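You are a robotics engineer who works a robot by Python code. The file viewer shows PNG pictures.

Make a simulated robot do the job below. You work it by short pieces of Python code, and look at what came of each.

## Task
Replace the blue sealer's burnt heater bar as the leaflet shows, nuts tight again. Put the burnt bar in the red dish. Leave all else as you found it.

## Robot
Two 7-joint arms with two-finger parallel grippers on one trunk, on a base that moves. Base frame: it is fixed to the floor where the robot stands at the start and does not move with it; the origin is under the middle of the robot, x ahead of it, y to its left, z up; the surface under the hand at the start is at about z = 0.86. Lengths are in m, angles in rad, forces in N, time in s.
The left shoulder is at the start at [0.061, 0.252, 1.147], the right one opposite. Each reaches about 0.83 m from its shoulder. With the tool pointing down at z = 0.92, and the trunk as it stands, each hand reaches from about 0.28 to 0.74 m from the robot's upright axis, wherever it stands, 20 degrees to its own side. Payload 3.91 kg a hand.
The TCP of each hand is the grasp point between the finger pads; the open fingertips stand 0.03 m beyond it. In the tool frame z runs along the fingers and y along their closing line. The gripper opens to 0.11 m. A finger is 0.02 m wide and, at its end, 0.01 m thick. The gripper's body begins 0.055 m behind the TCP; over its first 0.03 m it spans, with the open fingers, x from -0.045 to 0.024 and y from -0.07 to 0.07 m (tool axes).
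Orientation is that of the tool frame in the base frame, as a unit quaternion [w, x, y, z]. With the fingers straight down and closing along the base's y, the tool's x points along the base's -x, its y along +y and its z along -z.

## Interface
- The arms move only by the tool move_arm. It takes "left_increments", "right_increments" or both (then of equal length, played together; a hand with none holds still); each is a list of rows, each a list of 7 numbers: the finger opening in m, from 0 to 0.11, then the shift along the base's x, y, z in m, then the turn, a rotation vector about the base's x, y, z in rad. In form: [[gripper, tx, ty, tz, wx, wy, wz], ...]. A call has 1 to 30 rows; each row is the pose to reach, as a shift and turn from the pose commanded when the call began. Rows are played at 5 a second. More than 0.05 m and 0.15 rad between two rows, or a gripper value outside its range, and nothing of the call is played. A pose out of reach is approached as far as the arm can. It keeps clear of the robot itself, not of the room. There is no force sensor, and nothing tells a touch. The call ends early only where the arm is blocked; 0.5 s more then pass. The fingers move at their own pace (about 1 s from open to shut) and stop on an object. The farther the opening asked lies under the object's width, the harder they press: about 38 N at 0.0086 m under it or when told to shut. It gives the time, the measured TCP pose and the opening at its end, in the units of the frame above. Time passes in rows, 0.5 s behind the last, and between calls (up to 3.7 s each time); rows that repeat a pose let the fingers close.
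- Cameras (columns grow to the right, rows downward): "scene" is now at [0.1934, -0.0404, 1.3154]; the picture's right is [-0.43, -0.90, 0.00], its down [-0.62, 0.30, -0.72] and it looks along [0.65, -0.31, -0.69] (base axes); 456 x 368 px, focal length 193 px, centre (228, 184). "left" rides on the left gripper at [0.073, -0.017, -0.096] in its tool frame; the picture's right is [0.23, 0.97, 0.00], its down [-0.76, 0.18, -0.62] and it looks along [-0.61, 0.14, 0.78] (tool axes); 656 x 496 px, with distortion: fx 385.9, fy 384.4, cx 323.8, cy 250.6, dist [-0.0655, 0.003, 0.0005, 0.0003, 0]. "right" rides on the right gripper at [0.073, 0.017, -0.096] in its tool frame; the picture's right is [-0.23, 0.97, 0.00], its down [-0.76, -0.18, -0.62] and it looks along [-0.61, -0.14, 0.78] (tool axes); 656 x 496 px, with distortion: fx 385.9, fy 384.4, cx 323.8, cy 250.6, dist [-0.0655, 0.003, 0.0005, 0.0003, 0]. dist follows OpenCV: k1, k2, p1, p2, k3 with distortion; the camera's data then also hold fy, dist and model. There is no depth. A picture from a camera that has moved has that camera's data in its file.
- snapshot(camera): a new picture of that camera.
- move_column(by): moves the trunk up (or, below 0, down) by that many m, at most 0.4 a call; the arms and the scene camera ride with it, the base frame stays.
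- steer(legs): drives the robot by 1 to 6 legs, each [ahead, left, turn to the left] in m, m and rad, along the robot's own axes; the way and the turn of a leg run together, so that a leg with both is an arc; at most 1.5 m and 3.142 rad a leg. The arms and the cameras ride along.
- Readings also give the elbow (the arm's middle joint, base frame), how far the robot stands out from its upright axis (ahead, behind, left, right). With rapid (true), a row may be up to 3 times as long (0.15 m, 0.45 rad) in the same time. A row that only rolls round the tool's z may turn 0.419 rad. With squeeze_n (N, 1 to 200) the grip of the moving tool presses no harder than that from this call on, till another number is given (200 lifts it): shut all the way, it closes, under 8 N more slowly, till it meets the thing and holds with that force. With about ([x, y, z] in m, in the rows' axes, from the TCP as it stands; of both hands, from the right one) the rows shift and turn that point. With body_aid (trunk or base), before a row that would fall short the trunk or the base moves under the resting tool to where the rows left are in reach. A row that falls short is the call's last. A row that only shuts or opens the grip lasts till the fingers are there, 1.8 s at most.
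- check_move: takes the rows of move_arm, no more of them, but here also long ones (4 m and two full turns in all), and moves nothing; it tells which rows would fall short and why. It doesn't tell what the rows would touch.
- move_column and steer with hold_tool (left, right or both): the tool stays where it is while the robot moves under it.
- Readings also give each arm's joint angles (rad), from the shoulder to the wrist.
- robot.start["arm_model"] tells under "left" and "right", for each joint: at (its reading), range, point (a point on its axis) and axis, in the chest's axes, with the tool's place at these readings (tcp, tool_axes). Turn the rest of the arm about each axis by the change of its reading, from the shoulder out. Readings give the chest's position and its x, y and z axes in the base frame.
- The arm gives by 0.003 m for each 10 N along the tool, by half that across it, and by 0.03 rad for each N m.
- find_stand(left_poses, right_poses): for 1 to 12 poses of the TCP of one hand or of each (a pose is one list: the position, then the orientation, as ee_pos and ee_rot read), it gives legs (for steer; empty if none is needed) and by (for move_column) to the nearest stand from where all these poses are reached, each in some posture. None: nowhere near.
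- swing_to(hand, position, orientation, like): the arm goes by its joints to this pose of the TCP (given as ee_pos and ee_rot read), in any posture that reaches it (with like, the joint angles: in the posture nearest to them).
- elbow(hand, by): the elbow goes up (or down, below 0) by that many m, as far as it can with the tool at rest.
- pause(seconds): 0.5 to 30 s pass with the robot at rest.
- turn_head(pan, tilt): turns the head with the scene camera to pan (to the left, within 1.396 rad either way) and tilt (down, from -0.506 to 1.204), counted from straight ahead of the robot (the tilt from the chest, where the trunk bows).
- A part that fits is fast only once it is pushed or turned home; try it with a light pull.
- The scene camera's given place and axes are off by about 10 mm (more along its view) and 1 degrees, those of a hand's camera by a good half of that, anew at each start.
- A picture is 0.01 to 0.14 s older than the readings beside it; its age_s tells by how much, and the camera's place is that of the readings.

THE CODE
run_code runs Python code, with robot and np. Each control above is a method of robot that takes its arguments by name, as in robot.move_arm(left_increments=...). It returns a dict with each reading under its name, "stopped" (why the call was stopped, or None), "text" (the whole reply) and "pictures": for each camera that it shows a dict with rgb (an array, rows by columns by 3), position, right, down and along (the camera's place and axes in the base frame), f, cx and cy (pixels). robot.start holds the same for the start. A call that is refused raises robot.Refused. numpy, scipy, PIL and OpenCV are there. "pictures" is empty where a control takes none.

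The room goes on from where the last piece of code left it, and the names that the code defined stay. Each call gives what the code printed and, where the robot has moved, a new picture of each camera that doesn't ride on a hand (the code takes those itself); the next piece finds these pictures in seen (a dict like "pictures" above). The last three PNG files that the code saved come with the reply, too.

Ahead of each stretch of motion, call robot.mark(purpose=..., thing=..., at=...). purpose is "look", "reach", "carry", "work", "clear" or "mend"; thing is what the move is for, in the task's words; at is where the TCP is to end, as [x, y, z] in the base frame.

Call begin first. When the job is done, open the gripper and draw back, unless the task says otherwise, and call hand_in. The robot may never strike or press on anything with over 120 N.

Request:
begin()

```text
The code runs in /workdir/runs/start0.
clock: 0.0
left_ee_pos: [0.4989, -0.0264, 1.0697]
left_ee_rot: [0.001, -0.001, 1.0, 0.0]
left_opening: 0.1098
left_joint angles: [2.131, 0.096, -1.37, 1.389, 1.642, -1.798, 1.314]
left_elbow: [0.3965, 0.2529, 1.1915]
right_ee_pos: [0.3806, -0.3218, 1.0991]
right_ee_rot: [0.002, 0.0, 1.0, 0.0]
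right_opening: 0.1101
right_joint angles: [0.145, 2.164, 0.527, 2.157, 2.128, -1.389, 0.784]
right_elbow: [0.1471, -0.518, 1.3267]
trunk travel left (down, up): [-0.41, 0.104]
robot x, y, heading: [0.0005, -0.0012, -0.001]
stands out: [0.543, 0.287, 0.322, 0.6]
chest position: [0.0427, -0.0008, 1.1572]
chest axes: [[0.9004, 0.0, -0.4351], [0.0, 1.0, 0.0], [0.4351, 0.0, 0.9004]]
head pan, tilt: [-0.447, 0.764]
at 0 s; pictures: scene
```

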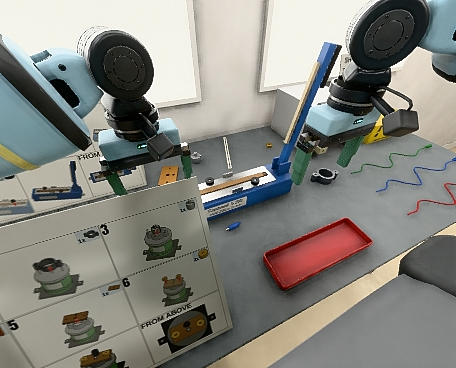

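```python
import numpy as np, cv2
from PIL import Image
print(robot.start.keys())
print(robot.start["arm_model"])
def save(p,name,s=1,crop=None):
    im=p['rgb']
    if crop: im=im[crop[1]:crop[3],crop[0]:crop[2]]
    im=cv2.resize(im,None,fx=s,fy=s,interpolation=cv2.INTER_CUBIC)
    Image.fromarray(im).save(name)
def snap(c):
    r=robot.snapshot(camera=c)
    return r['pictures'][c]
S=snap('scene');L=snap('left');R=snap('right')
for p in (S,L,R): print({k:v for k,v in p.items() if k!='rgb'})
save(S,'s.png',3);save(L,'l.png',2);save(R,'r.png',2)
```

```text
dict_keys(['stopped', 'text', 'clock', 'left_ee_pos', 'left_ee_rot', 'left_opening', 'left_joint angles', 'left_elbow', 'right_ee_pos', 'right_ee_rot', 'right_opening', 'right_joint angles', 'right_elbow', 'trunk travel left (down, up)', 'robot x, y, heading', 'stands out', 'chest position', 'chest axes', 'head pan, tilt', 'pictures', 'arm_model'])
{'left': {'at': [2.13035, 0.09617, -1.36991, 1.38876, 1.64201, -1.79751, 1.31336], 'range': [[-1.15192, 2.96706], [-0.40143, 2.56563], [-2.56563, 2.56563], [0.03491, 2.51327], [-2.86234, 2.86234], [-2.00713, 2.00713], [-3.00197, 3.00197]], 'point': [[0.02, 0.182, 0.0], [0.02, 0.252, 0.0], [0.1042, 0.2616, 0.0527], [0.3, 0.2547, 0.1824], [0.3375, 0.1702, 0.2274], [0.364, -0.0265, 0.2923], [0.3879, -0.0265, 0.2428]], 'axis': [[0.0, -1.0, 0.0], [-0.5308, 0.0, 0.8475], [-0.8436, -0.096, -0.5283], [0.5363, -0.1986, -0.8203], [-0.1269, 0.9419, -0.311], [-0.8705, -0.2561, -0.4204], [-0.4349, 0.0001, 0.9005]], 'slides': [False, False, False, False, False, False, False], 'tcp': [0.4466, -0.0265, 0.1212], 'tool_axes': [[-0.9005, -0.0016, -0.4349], [-0.0014, 1.0, -0.0008], [0.4349, -0.0001, -0.9005]]}, 'right': {'at': [0.14539, 2.16438, 0.52674, 2.15758, 2.12668, -1.38858, 0.7833],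 'range': [[-1.15192, 2.96706], [-0.40143, 2.56563], [-2.56563, 2.56563], [0.03491, 2.51327], [-2.86234, 2.86234], [-2.00713, 2.00713], [-3.00197, 3.00197]], 'point': [[0.02, -0.182, 0.0], [0.02, -0.252, 0.0], [0.0119, -0.3348, 0.0553], [0.0169, -0.5194, 0.2003], [0.0975, -0.4673, 0.237], [0.2452, -0.3226, 0.2665], [0.2692, -0.3226, 0.217]], 'axis': [[0.0, -1.0, 0.0], [-0.9894, 0.0, -0.1449], [-0.081, -0.829, 0.5534], [-0.6013, 0.4835, 0.6362], [0.7068, 0.6931, 0.1413], [0.6338, -0.7093, 0.3086], [0.437, -0.0008, -0.8994]], 'slides': [False, False, False, False, False, False, False], 'tcp': [0.3282, -0.3227, 0.0956], 'tool_axes': [[-0.8994, 0.0009, -0.437], [0.0012, 1.0, -0.0003], [0.437, -0.0008, -0.8994]]}}
{'position': array([ 0.1934, -0.0404,  1.3154]), 'right': array([-0.4328, -0.9015,  0.    ]), 'down': array([-0.6239,  0.2996, -0.7218]), 'along': array([ 0.6507, -0.3124, -0.6921]), 'f': 192.9, 'cx': 228.0, 'cy': 184.0, 'age_s': 0.055}
{'position': array([ 0.4239, -0.0435,  1.1668]), 'right': array([-0.2282,  0.9736,  0.001 ]), 'down': array([0.7615, 0.1779, 0.6232]), 'along': array([ 0.6066,  0.1429, -0.7821]), 'f': 385.9, 'cx': 323.8, 'cy': 250.6, 'fy': 384.4, 'dist': array([-0.0655,  0.003 ,  0.0005,  0.0003,  0.    ]), 'model': 'radial', 'age_s': 0.052}
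{'position': array([ 0.3071, -0.3062,  1.1946]), 'right': array([ 0.2288,  0.9734, -0.0012]), 'down': array([ 0.7595, -0.1777,  0.6257]), 'along': array([ 0.609 , -0.1441, -0.78  ]), 'f': 385.9, 'cx': 323.8, 'cy': 250.6, 'fy': 384.4, 'dist': array([-0.0655,  0.003 ,  0.0005,  0.0003,  0.    ]), 'model': 'radial', 'age_s': 0.029}
at 0 s; pictures: s.png, l.png, r.png
```

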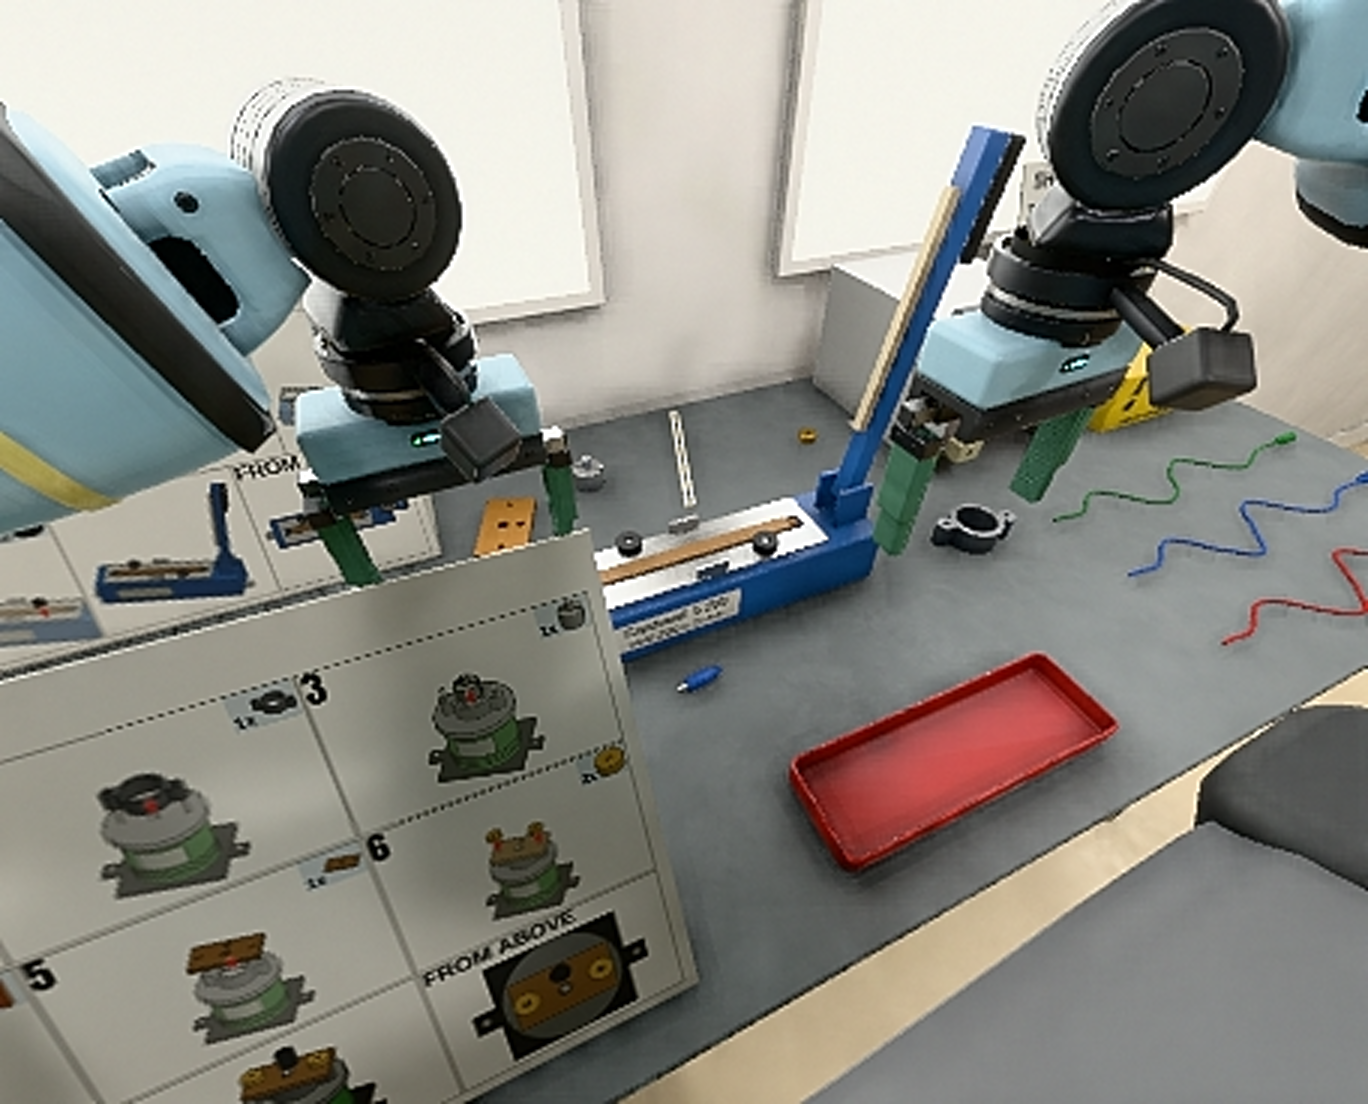

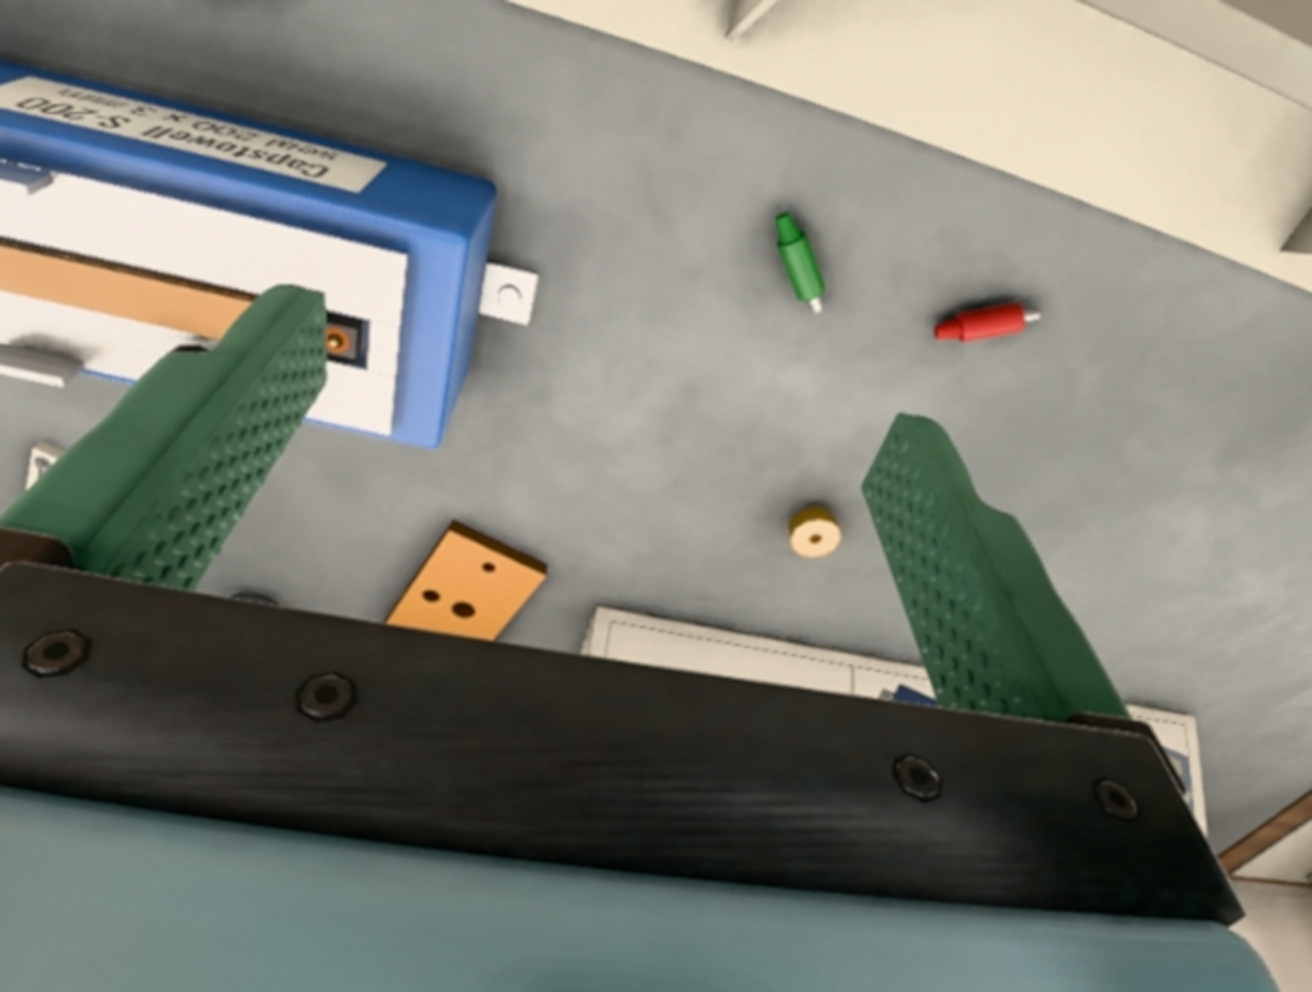

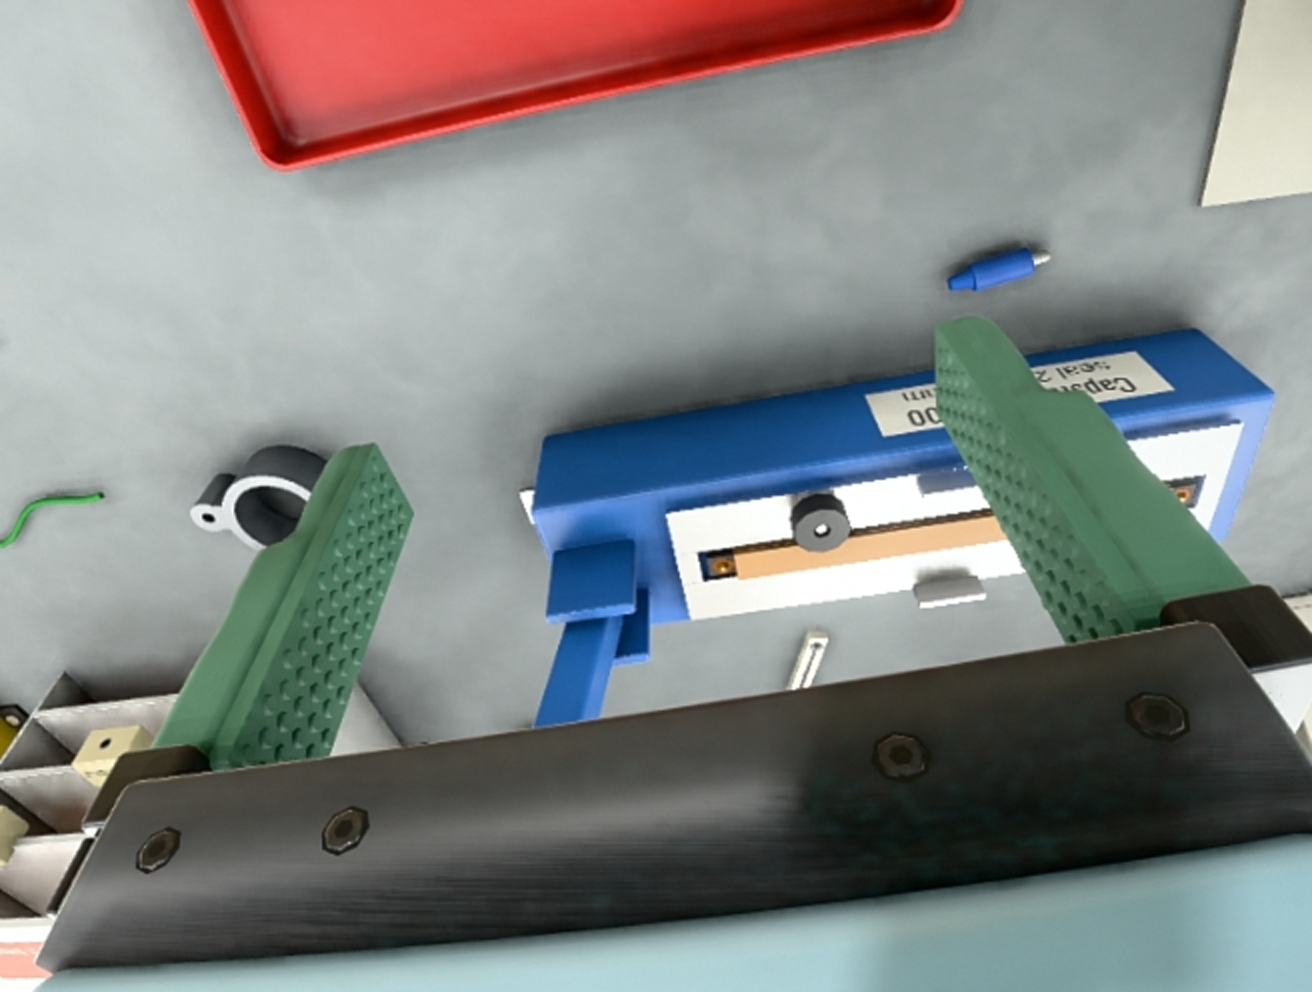

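```python
from scipy.spatial.transform import Rotation as Rot
def ray(p,u,v):
    if 'dist' in p:
        K=np.array([[p['f'],0,p['cx']],[0,p['fy'],p['cy']],[0,0,1]])
        x,y=cv2.undistortPoints(np.array([[[u,v]]],float),K,np.array(p['dist'],float))[0,0]
    else:
        x=(u-p['cx'])/p['f'];y=(v-p['cy'])/p['f']
    d=np.array(p['along'])+x*np.array(p['right'])+y*np.array(p['down'])
    return np.array(p['position']),d/np.linalg.norm(d)
def onz(p,u,v,z):
    o,d=ray(p,u,v);return o+d*(z-o[2])/d[2]
def proj(p,X):
    X=np.array(X,float)-p['position']
    c=np.array([X@p['right'],X@p['down'],X@p['along']])
    x,y=c[0]/c[2],c[1]/c[2]
    if 'dist' in p:
        k1,k2,p1,p2,k3=p['dist'];r2=x*x+y*y;f=1+k1*r2+k2*r2*r2
        x,y=x*f+2*p1*x*y+p2*(r2+2*x*x),y*f+p1*(r2+2*y*y)+2*p2*x*y
        return np.array([p['cx']+p['f']*x,p['cy']+p['fy']*y])
    return np.array([p['cx']+p['f']*x,p['cy']+p['f']*y])
def tri(*obs):
    A=np.zeros((3,3));b=np.zeros(3)
    rs=[ray(*o) for o in obs]
    for o,d in rs:
        M=np.eye(3)-np.outer(d,d);A+=M;b+=M@o
    X=np.linalg.solve(A,b)
    return X,[round(float(np.linalg.norm(np.cross(X-o,d))),4) for o,d in rs]
np.set_printoptions(precision=4,suppress=True)
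S0,L0,R0=S,L,R
print('leaf corner',tri((S,440/3,555/3),(L,590/2,625/2)), onz(L,590/2,625/2,.86),onz(L,1195/2,715/2,.86))
print('pin left',tri((L,335/2,341/2),(R,1183/2,495/2)))
print('pin right',tri((S,795/3,522/3),(R,722/2,567/2)))
print('nut',tri((S,765/3,541/3),(R,821/2,529/2)))
print('blue plug',tri((S,700/3,679/3),(R,997/2,271/2)))
print('newbar',tri((S,690/3,505/3),(R,816/2,636/2)),onz(S,675/3,412/3,.86))
print('front leaflet top corner',tri((S,590/3,528/3),(R,1202/2,206/2)),onz(S,697/3,985/3,.86))
print('lever top',onz(S,990/3,130/3,1.15))
for u,v in [(790,765),(1040,655),(1117,722),(850,868)]: print('dish',onz(S,u/3,v/3,.88))
save(S,'s.png',6,(0,110,230,240))
```

```text
leaf corner (array([0.9623, 0.0258, 0.673 ]), [0.0027, 0.0027]) [0.7599 0.001  0.86  ] [0.7599 0.4224 0.86  ]
pin left (array([ 0.5637, -0.1199,  0.9307]), [0.0005, 0.0005])
pin right (array([ 0.5417, -0.3284,  0.9427]), [0.0049, 0.0049])
nut (array([ 0.5264, -0.2838,  0.9467]), [0.0043, 0.0043])
blue plug (array([ 0.4661, -0.185 ,  0.8631]), [0.0051, 0.0051])
newbar (array([ 0.6921, -0.2874,  0.8657]), [0.0027, 0.0027]) [ 0.9048 -0.3668  0.86  ]
front leaflet top corner (array([ 0.4457, -0.14  ,  1.0184]), [0.0626, 0.0626]) [ 0.2578 -0.0805  0.86  ]
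lever top [ 1.0684 -1.0458  1.15  ]
dish [ 0.3488 -0.2074  0.88  ]
dish [ 0.3385 -0.4721  0.88  ]
dish [ 0.2625 -0.4733  0.88  ]
dish [ 0.2679 -0.2037  0.88  ]
at 0 s; pictures: s.png
```

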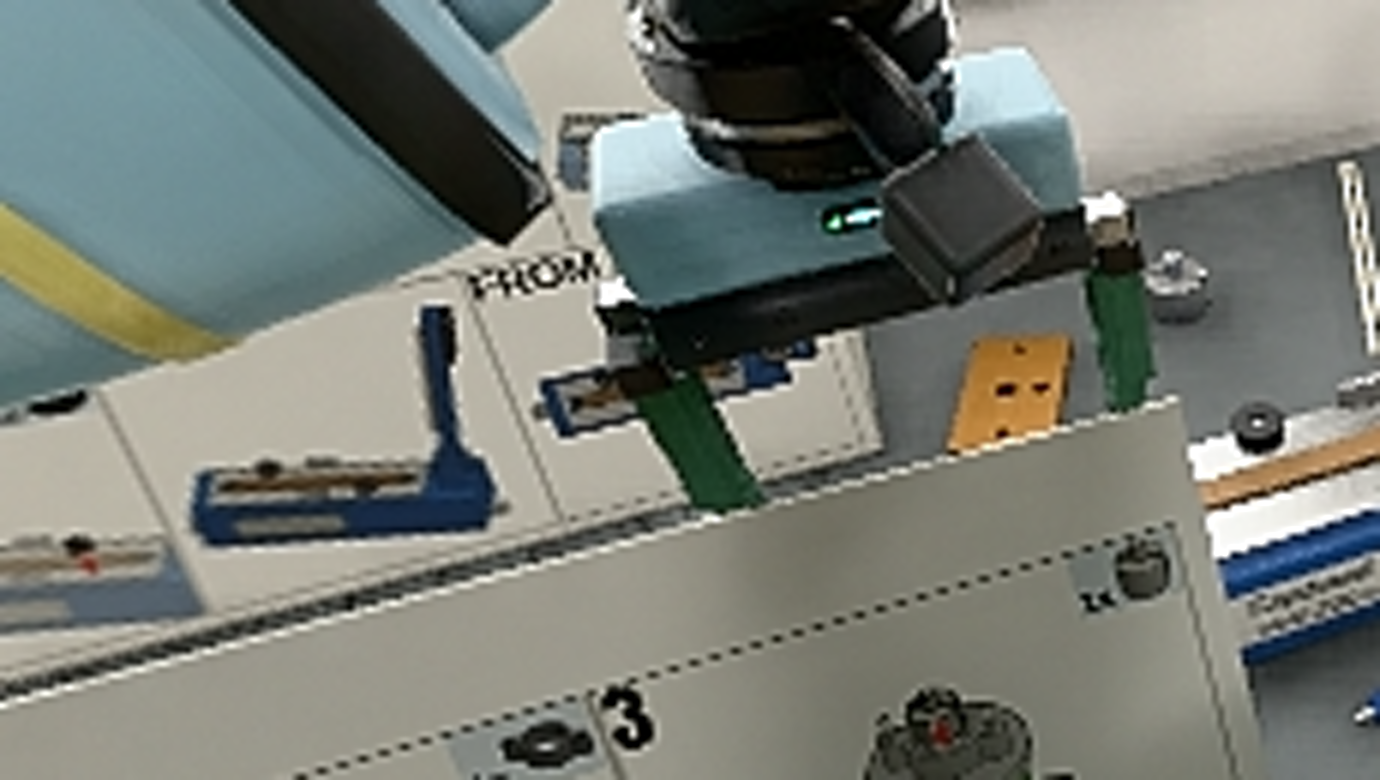

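```python
from scipy.optimize import least_squares
# front leaflet model: origin bottom right corner on the table, yaw, lean
obs_edge=[(590,528),(697,985)]
def model(x):
    ox,oy,yaw,lean,H,m,h0,dh,w1,w2=x
    e1=np.array([-np.sin(yaw),np.cos(yaw),0]); n=np.array([np.cos(yaw),np.sin(yaw),0])
    e2=n*np.sin(lean)+np.array([0,0,np.cos(lean)])
    O=np.array([ox,oy,.862])
    P=lambda a,b:O+a*e1+b*e2
    return P
pts=[((697,985),lambda x:(0,0)),((590,528),lambda x:(0,x[4])),
((585,592),lambda x:(x[5],x[6]+3*x[7])),((622,742),lambda x:(x[5],x[6]+2*x[7])),((655,872),lambda x:(x[5],x[6]+x[7])),((684,980),lambda x:(x[5],x[6])),
((296,678),lambda x:(x[8],x[6]+3*x[7])),((361,837),lambda x:(x[8],x[6]+2*x[7])),((416,973),lambda x:(x[8],x[6]+x[7])),((463,1090),lambda x:(x[8],x[6])),
((0,680),lambda x:(x[9],x[4]))]
def res(x):
    P=model(x);return np.concatenate([proj(S0,P(*f(x)))-np.array(uv)/3 for uv,f in pts])
r=least_squares(res,[.258,-.08,0,.3,.3,.005,.005,.08,.14,.3]);print(r.x,r.fun)
P=model(r.x);print(P(0,r.x[4]),P(.42,r.x[4]),P(.42,0))
print('foot',onz(R0,1202/2,206/2,.862),onz(L0,510/2,2,.862),onz(L0,1311/2,292/2,.862))
```

```text
[ 0.2572 -0.0814 -0.0646  0.5252  0.3028  0.0092  0.0082  0.0875  0.1426
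  0.2355] [ 0.5587 -0.1347 -0.3726  0.3607  0.2483  0.6238  0.2613 -0.0366 -0.0637
 -0.7089 -0.4086  0.5435 -0.324  -0.343  -0.1323  0.0355  0.0843  0.0018
  0.3576 -0.0725 -0.0508 -0.1989]
[ 0.4087 -0.0912  1.124 ] [0.4358 0.3279 1.124 ] [0.2843 0.3377 0.862 ]
foot [ 0.4601 -0.0936  0.862 ] [ 0.4595 -0.083   0.862 ] [0.4805 0.2668 0.862 ]
at 0 s; pictures: none, as the robot has not moved
```

```python
ST=dict(robot.start)
def q2R(q): return Rot.from_quat([q[1],q[2],q[3],q[0]])
def R2q(R):
    q=R.as_quat();return [q[3],q[0],q[1],q[2]]
DOWN=Rot.from_matrix(np.diag([-1.,1,-1]))
def ori(yaw=0,pitch=0,roll=0):
    # yaw about base z (deg); pitch: fingers lean toward +x before yaw; roll: fingers lean toward +y before yaw
    return Rot.from_euler('z',yaw,degrees=True)*Rot.from_euler('x',roll,degrees=True)*Rot.from_euler('y',-pitch,degrees=True)*DOWN
CMD={h:[np.array(ST[h+'_ee_pos']),q2R(ST[h+'_ee_rot']),0.11] for h in('left','right')}
def upd(r):
    for k,v in r.items():
        if k not in('pictures',): ST[k]=v
def sync(h):
    CMD[h][0]=np.array(ST[h+'_ee_pos']);CMD[h][1]=q2R(ST[h+'_ee_rot'])
def mkrows(h,wps,v=0.04,w=0.13):
    # wps: list of (pos,Rot,grip[,v]) ; None keeps
    p0,Ra,g0=CMD[h];rows=[];p,Rr,g=p0,Ra,g0
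    for wp in wps:
        P=p if wp[0] is None else np.array(wp[0],float);Q=Rr if wp[1] is None else wp[1];G=g if wp[2] is None else wp[2]
        vv=wp[3] if len(wp)>3 else v
        rv=(Q*Rr.inv()).as_rotvec()
        n=max(1,int(np.ceil(np.linalg.norm(P-p)/vv-1e-9)),int(np.ceil(np.linalg.norm(rv)/w-1e-9)))
        for i in range(1,n+1):
            t=i/n
            rows.append([float(g+(G-g)*t)]+list(map(float,p+(P-p)*t-p0))+list(map(float,(Rot.from_rotvec(rv*t)*Rr*Ra.inv()).as_rotvec())))
        p,Rr,g=P,Q,G
    return rows,[p,Rr,g]
def show(h):
    Rm=q2R(ST[h+'_ee_rot'])
    print(h,'t',ST['clock'],'pos',ST[h+'_ee_pos'],'cmd',CMD[h][0],'rot err',(Rm*CMD[h][1].inv()).as_rotvec(),'open',ST[h+'_opening'],'elbow',ST[h+'_elbow'],'q',ST[h+'_joint angles'],'stopped',ST['stopped'])
def go(h,wps,v=0.04,w=0.13,**kw):
    rows,end=mkrows(h,wps,v,w)
    assert len(rows)<=30,len(rows)
    r=robot.move_arm(**{h+'_increments':rows},**kw);upd(r)
    CMD[h]=end
    if r['stopped']:
        print('STOPPED',r['text']);sync(h)
    show(h);return r
def chk(h,wps,v=0.04,w=0.13):
    rows,end=mkrows(h,wps,v,w)
    r=robot.check_move(**{h+'_increments':rows});print(r['text']);return r
chk('left',[([.52,.0,1.17],ori(0,8),None),([.57,.08,1.23],ori(0,30),None)])
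chk('left',[([.52,.0,1.17],ori(0,8),None),([.57,.08,1.23],ori(0,30),None),([.6,.2,1.23],ori(0,35),None)])
robot.mark(purpose='look',thing="sealer's leaflet",at=[.57,.08,1.23])
r=go('left',[([.52,-.01,1.17],ori(0,6),None),([.57,.08,1.23],ori(0,30),None)])
print(r['text'])
L1=snap('left');save(L1,'l.png',2)
```

```text
every row is in reach
every row is in reach
left t 1.9 pos [0.5694, 0.0809, 1.2322] cmd [0.57 0.08 1.23] rot err [ 0.0005  0.006  -0.0019] open 0.1098 elbow [0.352, 0.3416, 1.2881] q [2.468, 0.361, -1.431, 1.48, 1.496, -1.679, 1.108] stopped None
clock: 1.9
left_ee_pos: [0.5694, 0.0809, 1.2322]
left_ee_rot: [0.256, 0.001, 0.967, 0.0]
left_opening: 0.1098
left_joint angles: [2.468, 0.361, -1.431, 1.48, 1.496, -1.679, 1.108]
left_elbow: [0.352, 0.3416, 1.2881]
right_ee_pos: [0.3806, -0.3215, 1.0992]
right_ee_rot: [0.002, 0.0, 1.0, 0.0]
right_opening: 0.1101
right_joint angles: [0.147, 2.164, 0.527, 2.157, 2.128, -1.389, 0.784]
right_elbow: [0.1439, -0.519, 1.3279]
left joints allow a turn about the tool's z of: [4.014, -1.92]
trunk travel left (down, up): [-0.41, 0.104]
robot x, y, heading: [0.0005, -0.0012, -0.001]
stands out: [0.593, 0.287, 0.412, 0.6]
chest position: [0.0427, -0.0005, 1.157]
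chest axes: [[0.9002, -0.0001, -0.4355], [0.0, 1.0, -0.0002], [0.4355, 0.0002, 0.9002]]
head pan, tilt: [-0.447, 0.764]
at 2 s; pictures: scene, l.png
```

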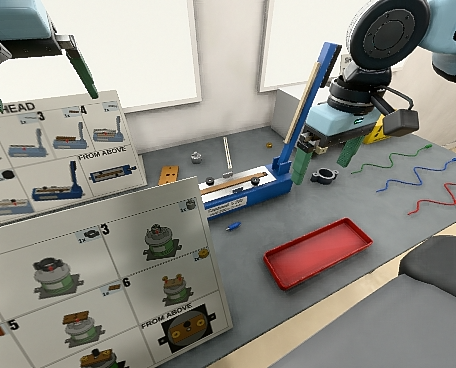

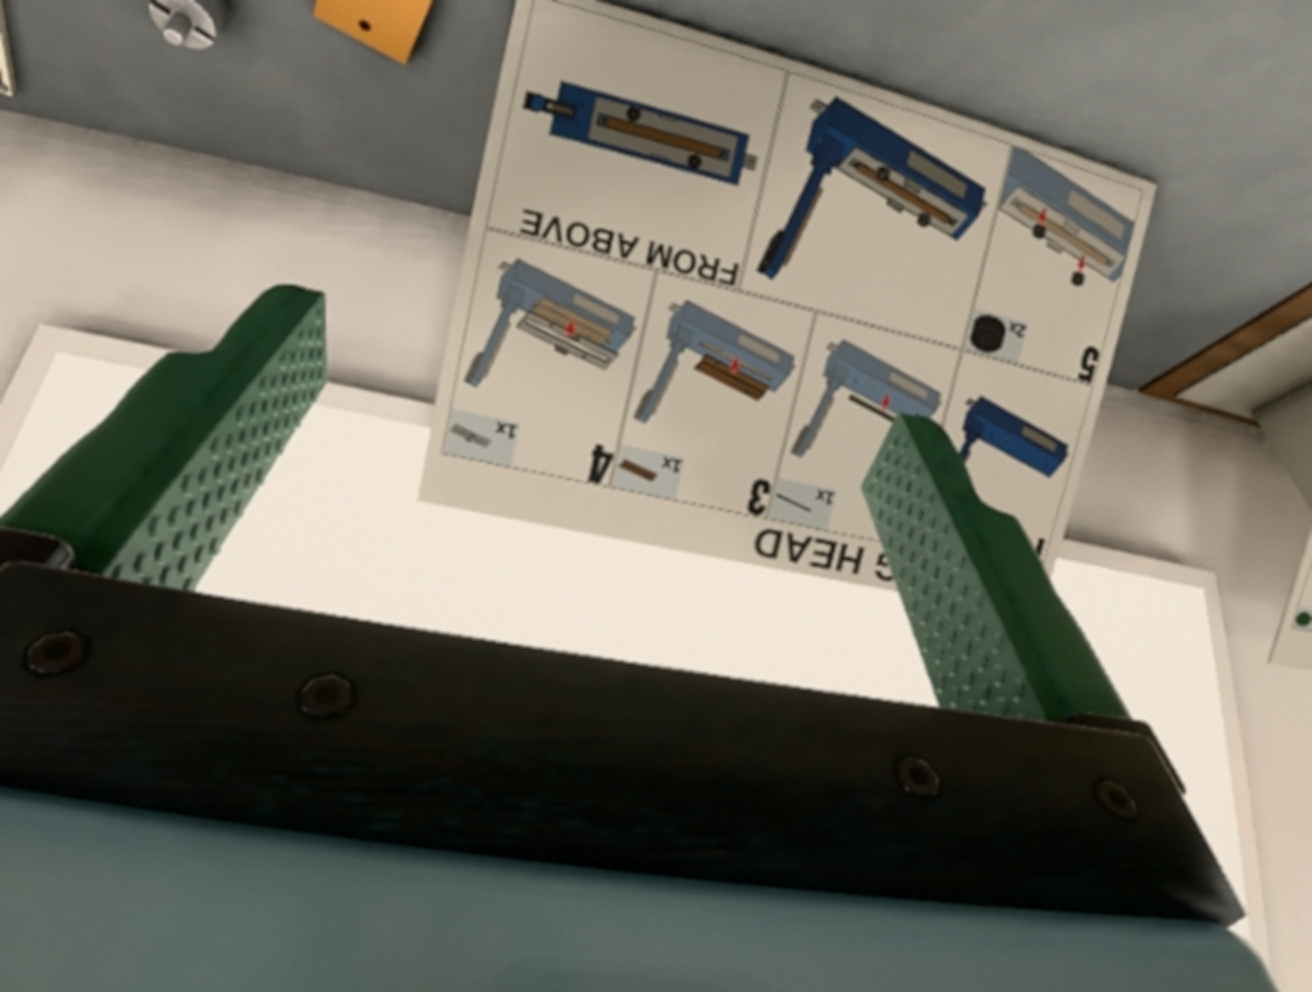

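```python
def avg(c,n=6):
    ps=[snap(c) for _ in range(n)]
    p=dict(ps[-1]);p['rgb']=np.mean([q['rgb'].astype(float) for q in ps],0).round().astype(np.uint8);return p
L1=avg('left')
src=np.float32([[1055,590],[420,498],[519,-12],[1158,183]])/2
dst=np.float32([[0,0],[1680,0],[1680,1200],[0,1200]])
Hm=cv2.getPerspectiveTransform(src,dst)
im=cv2.warpPerspective(L1['rgb'],Hm,(1680,1200),flags=cv2.INTER_CUBIC)
im=np.clip(im*1.3,0,255).astype(np.uint8)
Image.fromarray(im).save('leaf.png')
S1=avg('scene');save(S1,'s.png',7,(140,30,340,240))
```

```text
at 2 s; pictures: leaf.png, s.png
```

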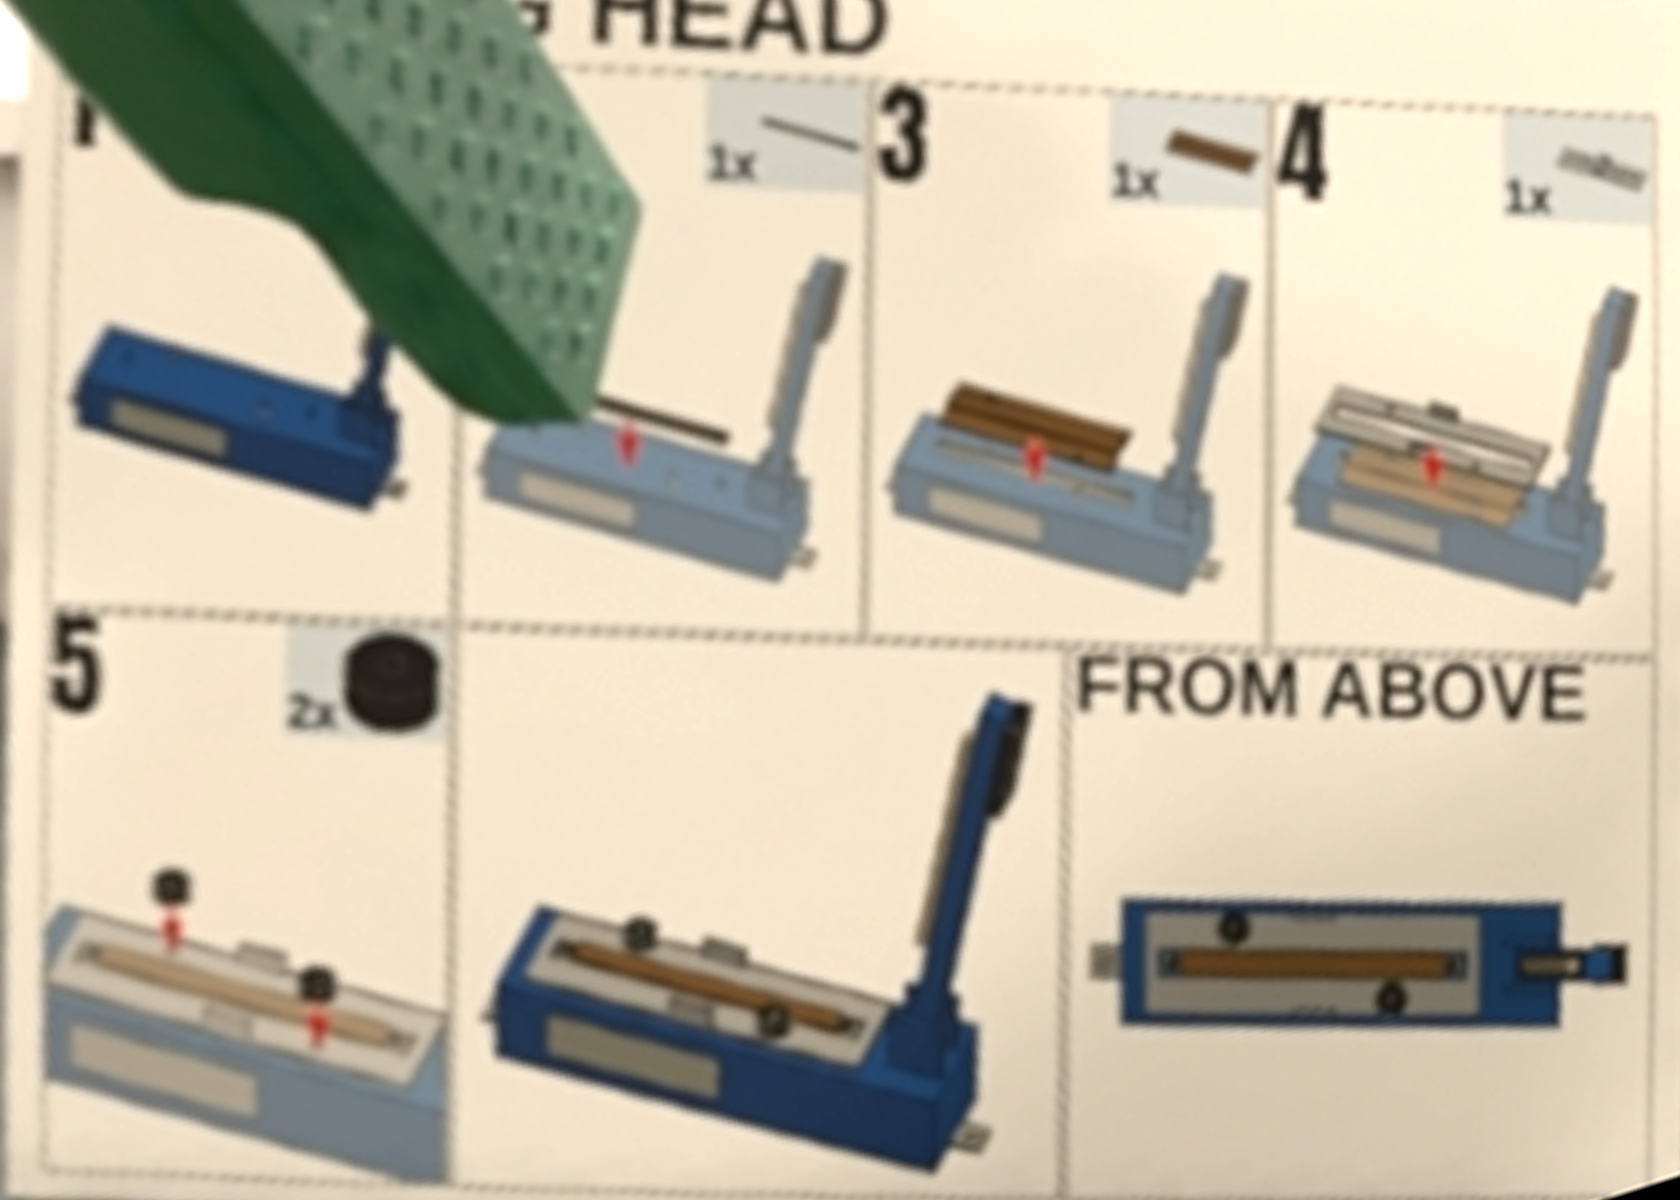

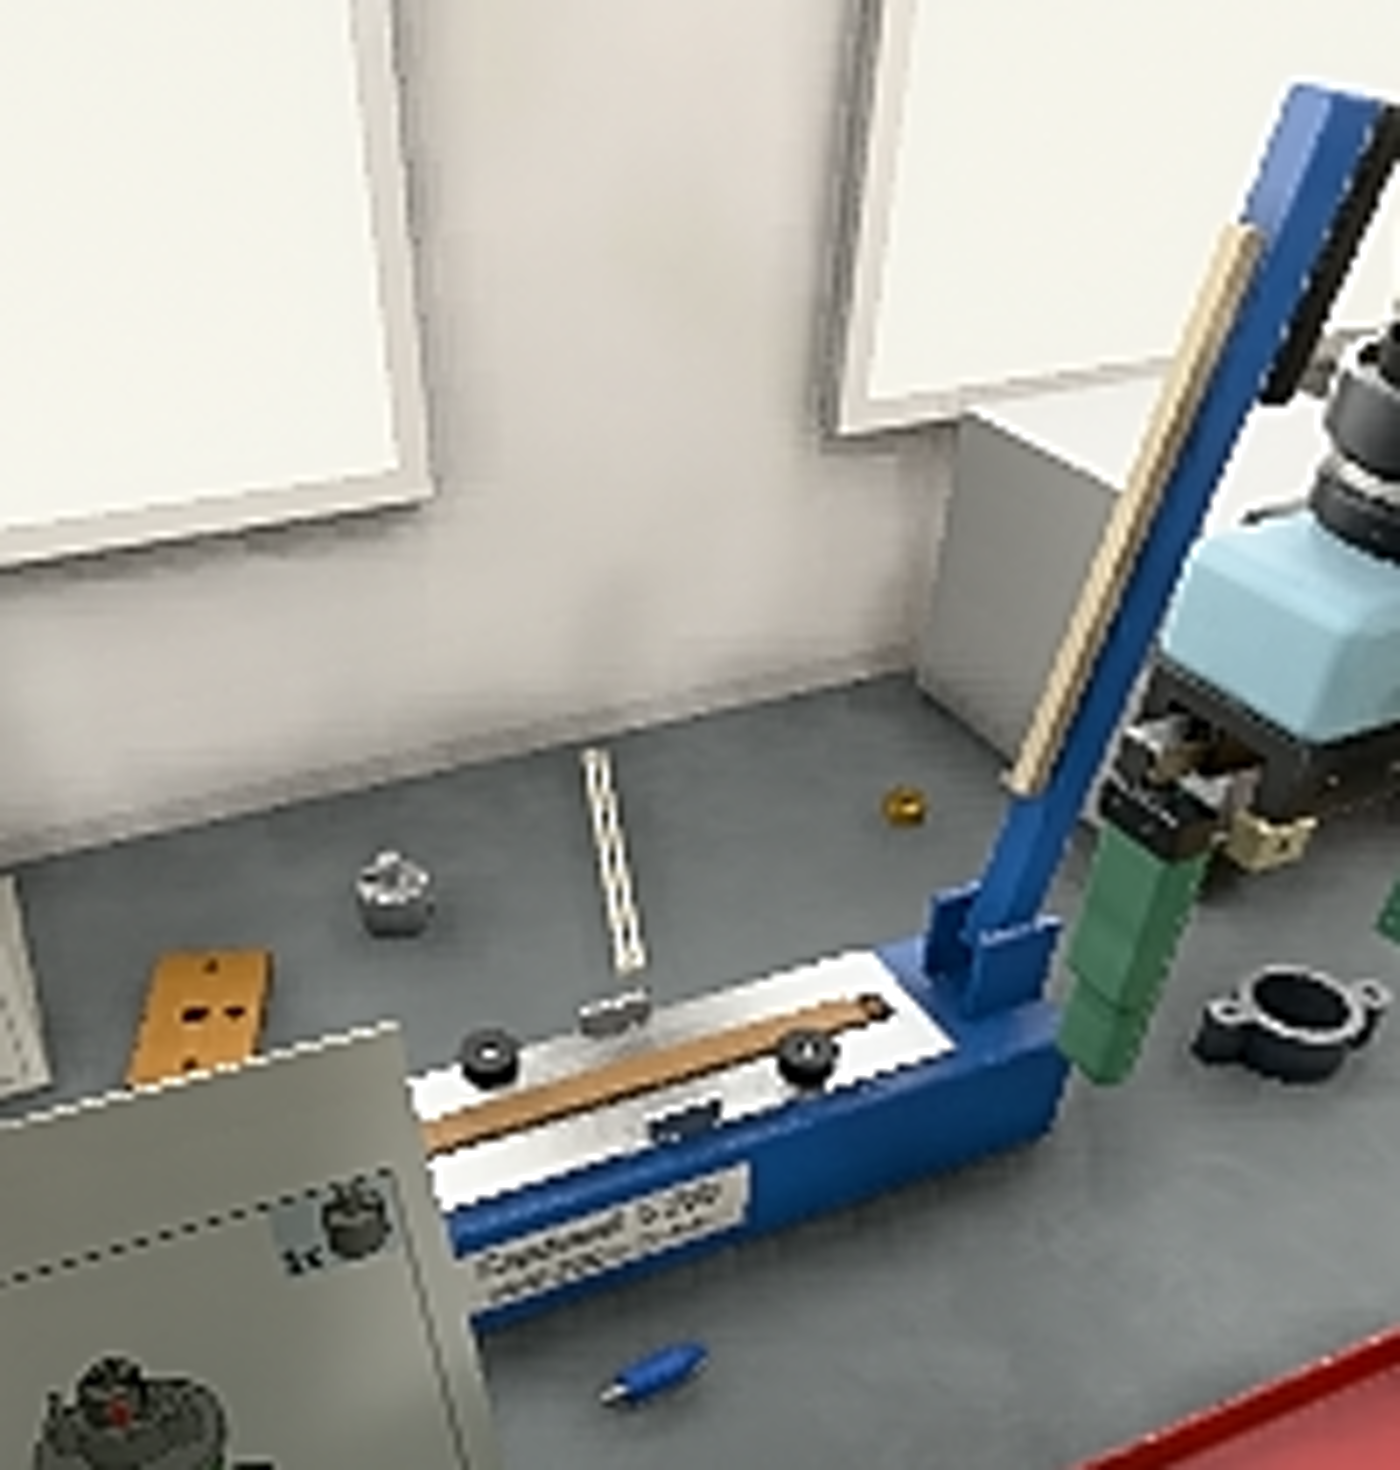

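```python
def pose(p,R): return list(map(float,p))+list(map(float,R2q(R)))
r=robot.find_stand(right_poses=[pose([.80,-.33,.893],ori(-20)),pose([.80,-.33,1.0],ori(-20)),pose([.30,-.34,.91],ori(-90)),pose([.55,-.225,.96],ori(-90))]);print(r['text'])
print(robot.check_move(right_increments=mkrows('right',[([.80,-.33,.893],ori(-20),None)],1,3)[0])['text'])
print(robot.check_move(right_increments=mkrows('right',[([.80,-.33,.893],ori(-20,25),None)],1,3)[0])['text'])
for u,v in [(1368,668),(1000,868),(580,1100)]: print('table edge',onz(S0,u/3,v/3,.86))
R1=avg('right');save(R1,'r.png',4,(240,140,656,380))
# lever
for u,v in [(1300,85),(1385,100),(1235,225),(1010,780),(985,915),(1035,905)]:
    o,d=ray(S1,140+u/7,30+v/7)
    print([ (x,o+d*(x-o[0])/d[0]) for x in(.535,.56)])
```

```text
legs: [[0.075, 0.0, 0.0], [0.0, 0.0, 1.047]]
by: 0.1
right hand would fall short: row 1 (row 1: joint 2 at its end (1 is at the shoulder); short by 0.162 m and 0.122 rad; no clear posture reaches the last pose from here; it does with the base 0.2 m ahead and 0.0 to the left; with body_aid the robot looks for a place from which the rows are in reach)
right hand would fall short: row 1 (row 1: joint 1, 2 at its end (1 is at the shoulder); short by 0.102 m and 0.105 rad; the last pose is in reach with the trunk moved by -0.15 m; with body_aid the robot looks for a place from which the rows are in reach)
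table edge [ 0.2011 -0.7576  0.86  ]
table edge [ 0.2243 -0.3092  0.86  ]
table edge [0.239  0.0037 0.86  ]
[(0.535, array([ 0.535 , -0.4194,  1.2533])), (0.56, array([ 0.56  , -0.4472,  1.2488]))]
[(0.535, array([ 0.535 , -0.4559,  1.2477])), (0.56, array([ 0.56  , -0.4863,  1.2427]))]
[(0.535, array([ 0.535 , -0.4091,  1.2199])), (0.56, array([ 0.56  , -0.4361,  1.213 ]))]
[(0.535, array([ 0.535 , -0.3709,  1.0404])), (0.56, array([ 0.56  , -0.3951,  1.0203]))]
[(0.535, array([ 0.535 , -0.3743,  0.9753])), (0.56, array([ 0.56  , -0.3988,  0.9504]))]
[(0.535, array([ 0.535 , -0.4011,  0.9718])), (0.56, array([ 0.56  , -0.4275,  0.9467]))]
at 2 s; pictures: scene, r.png
```

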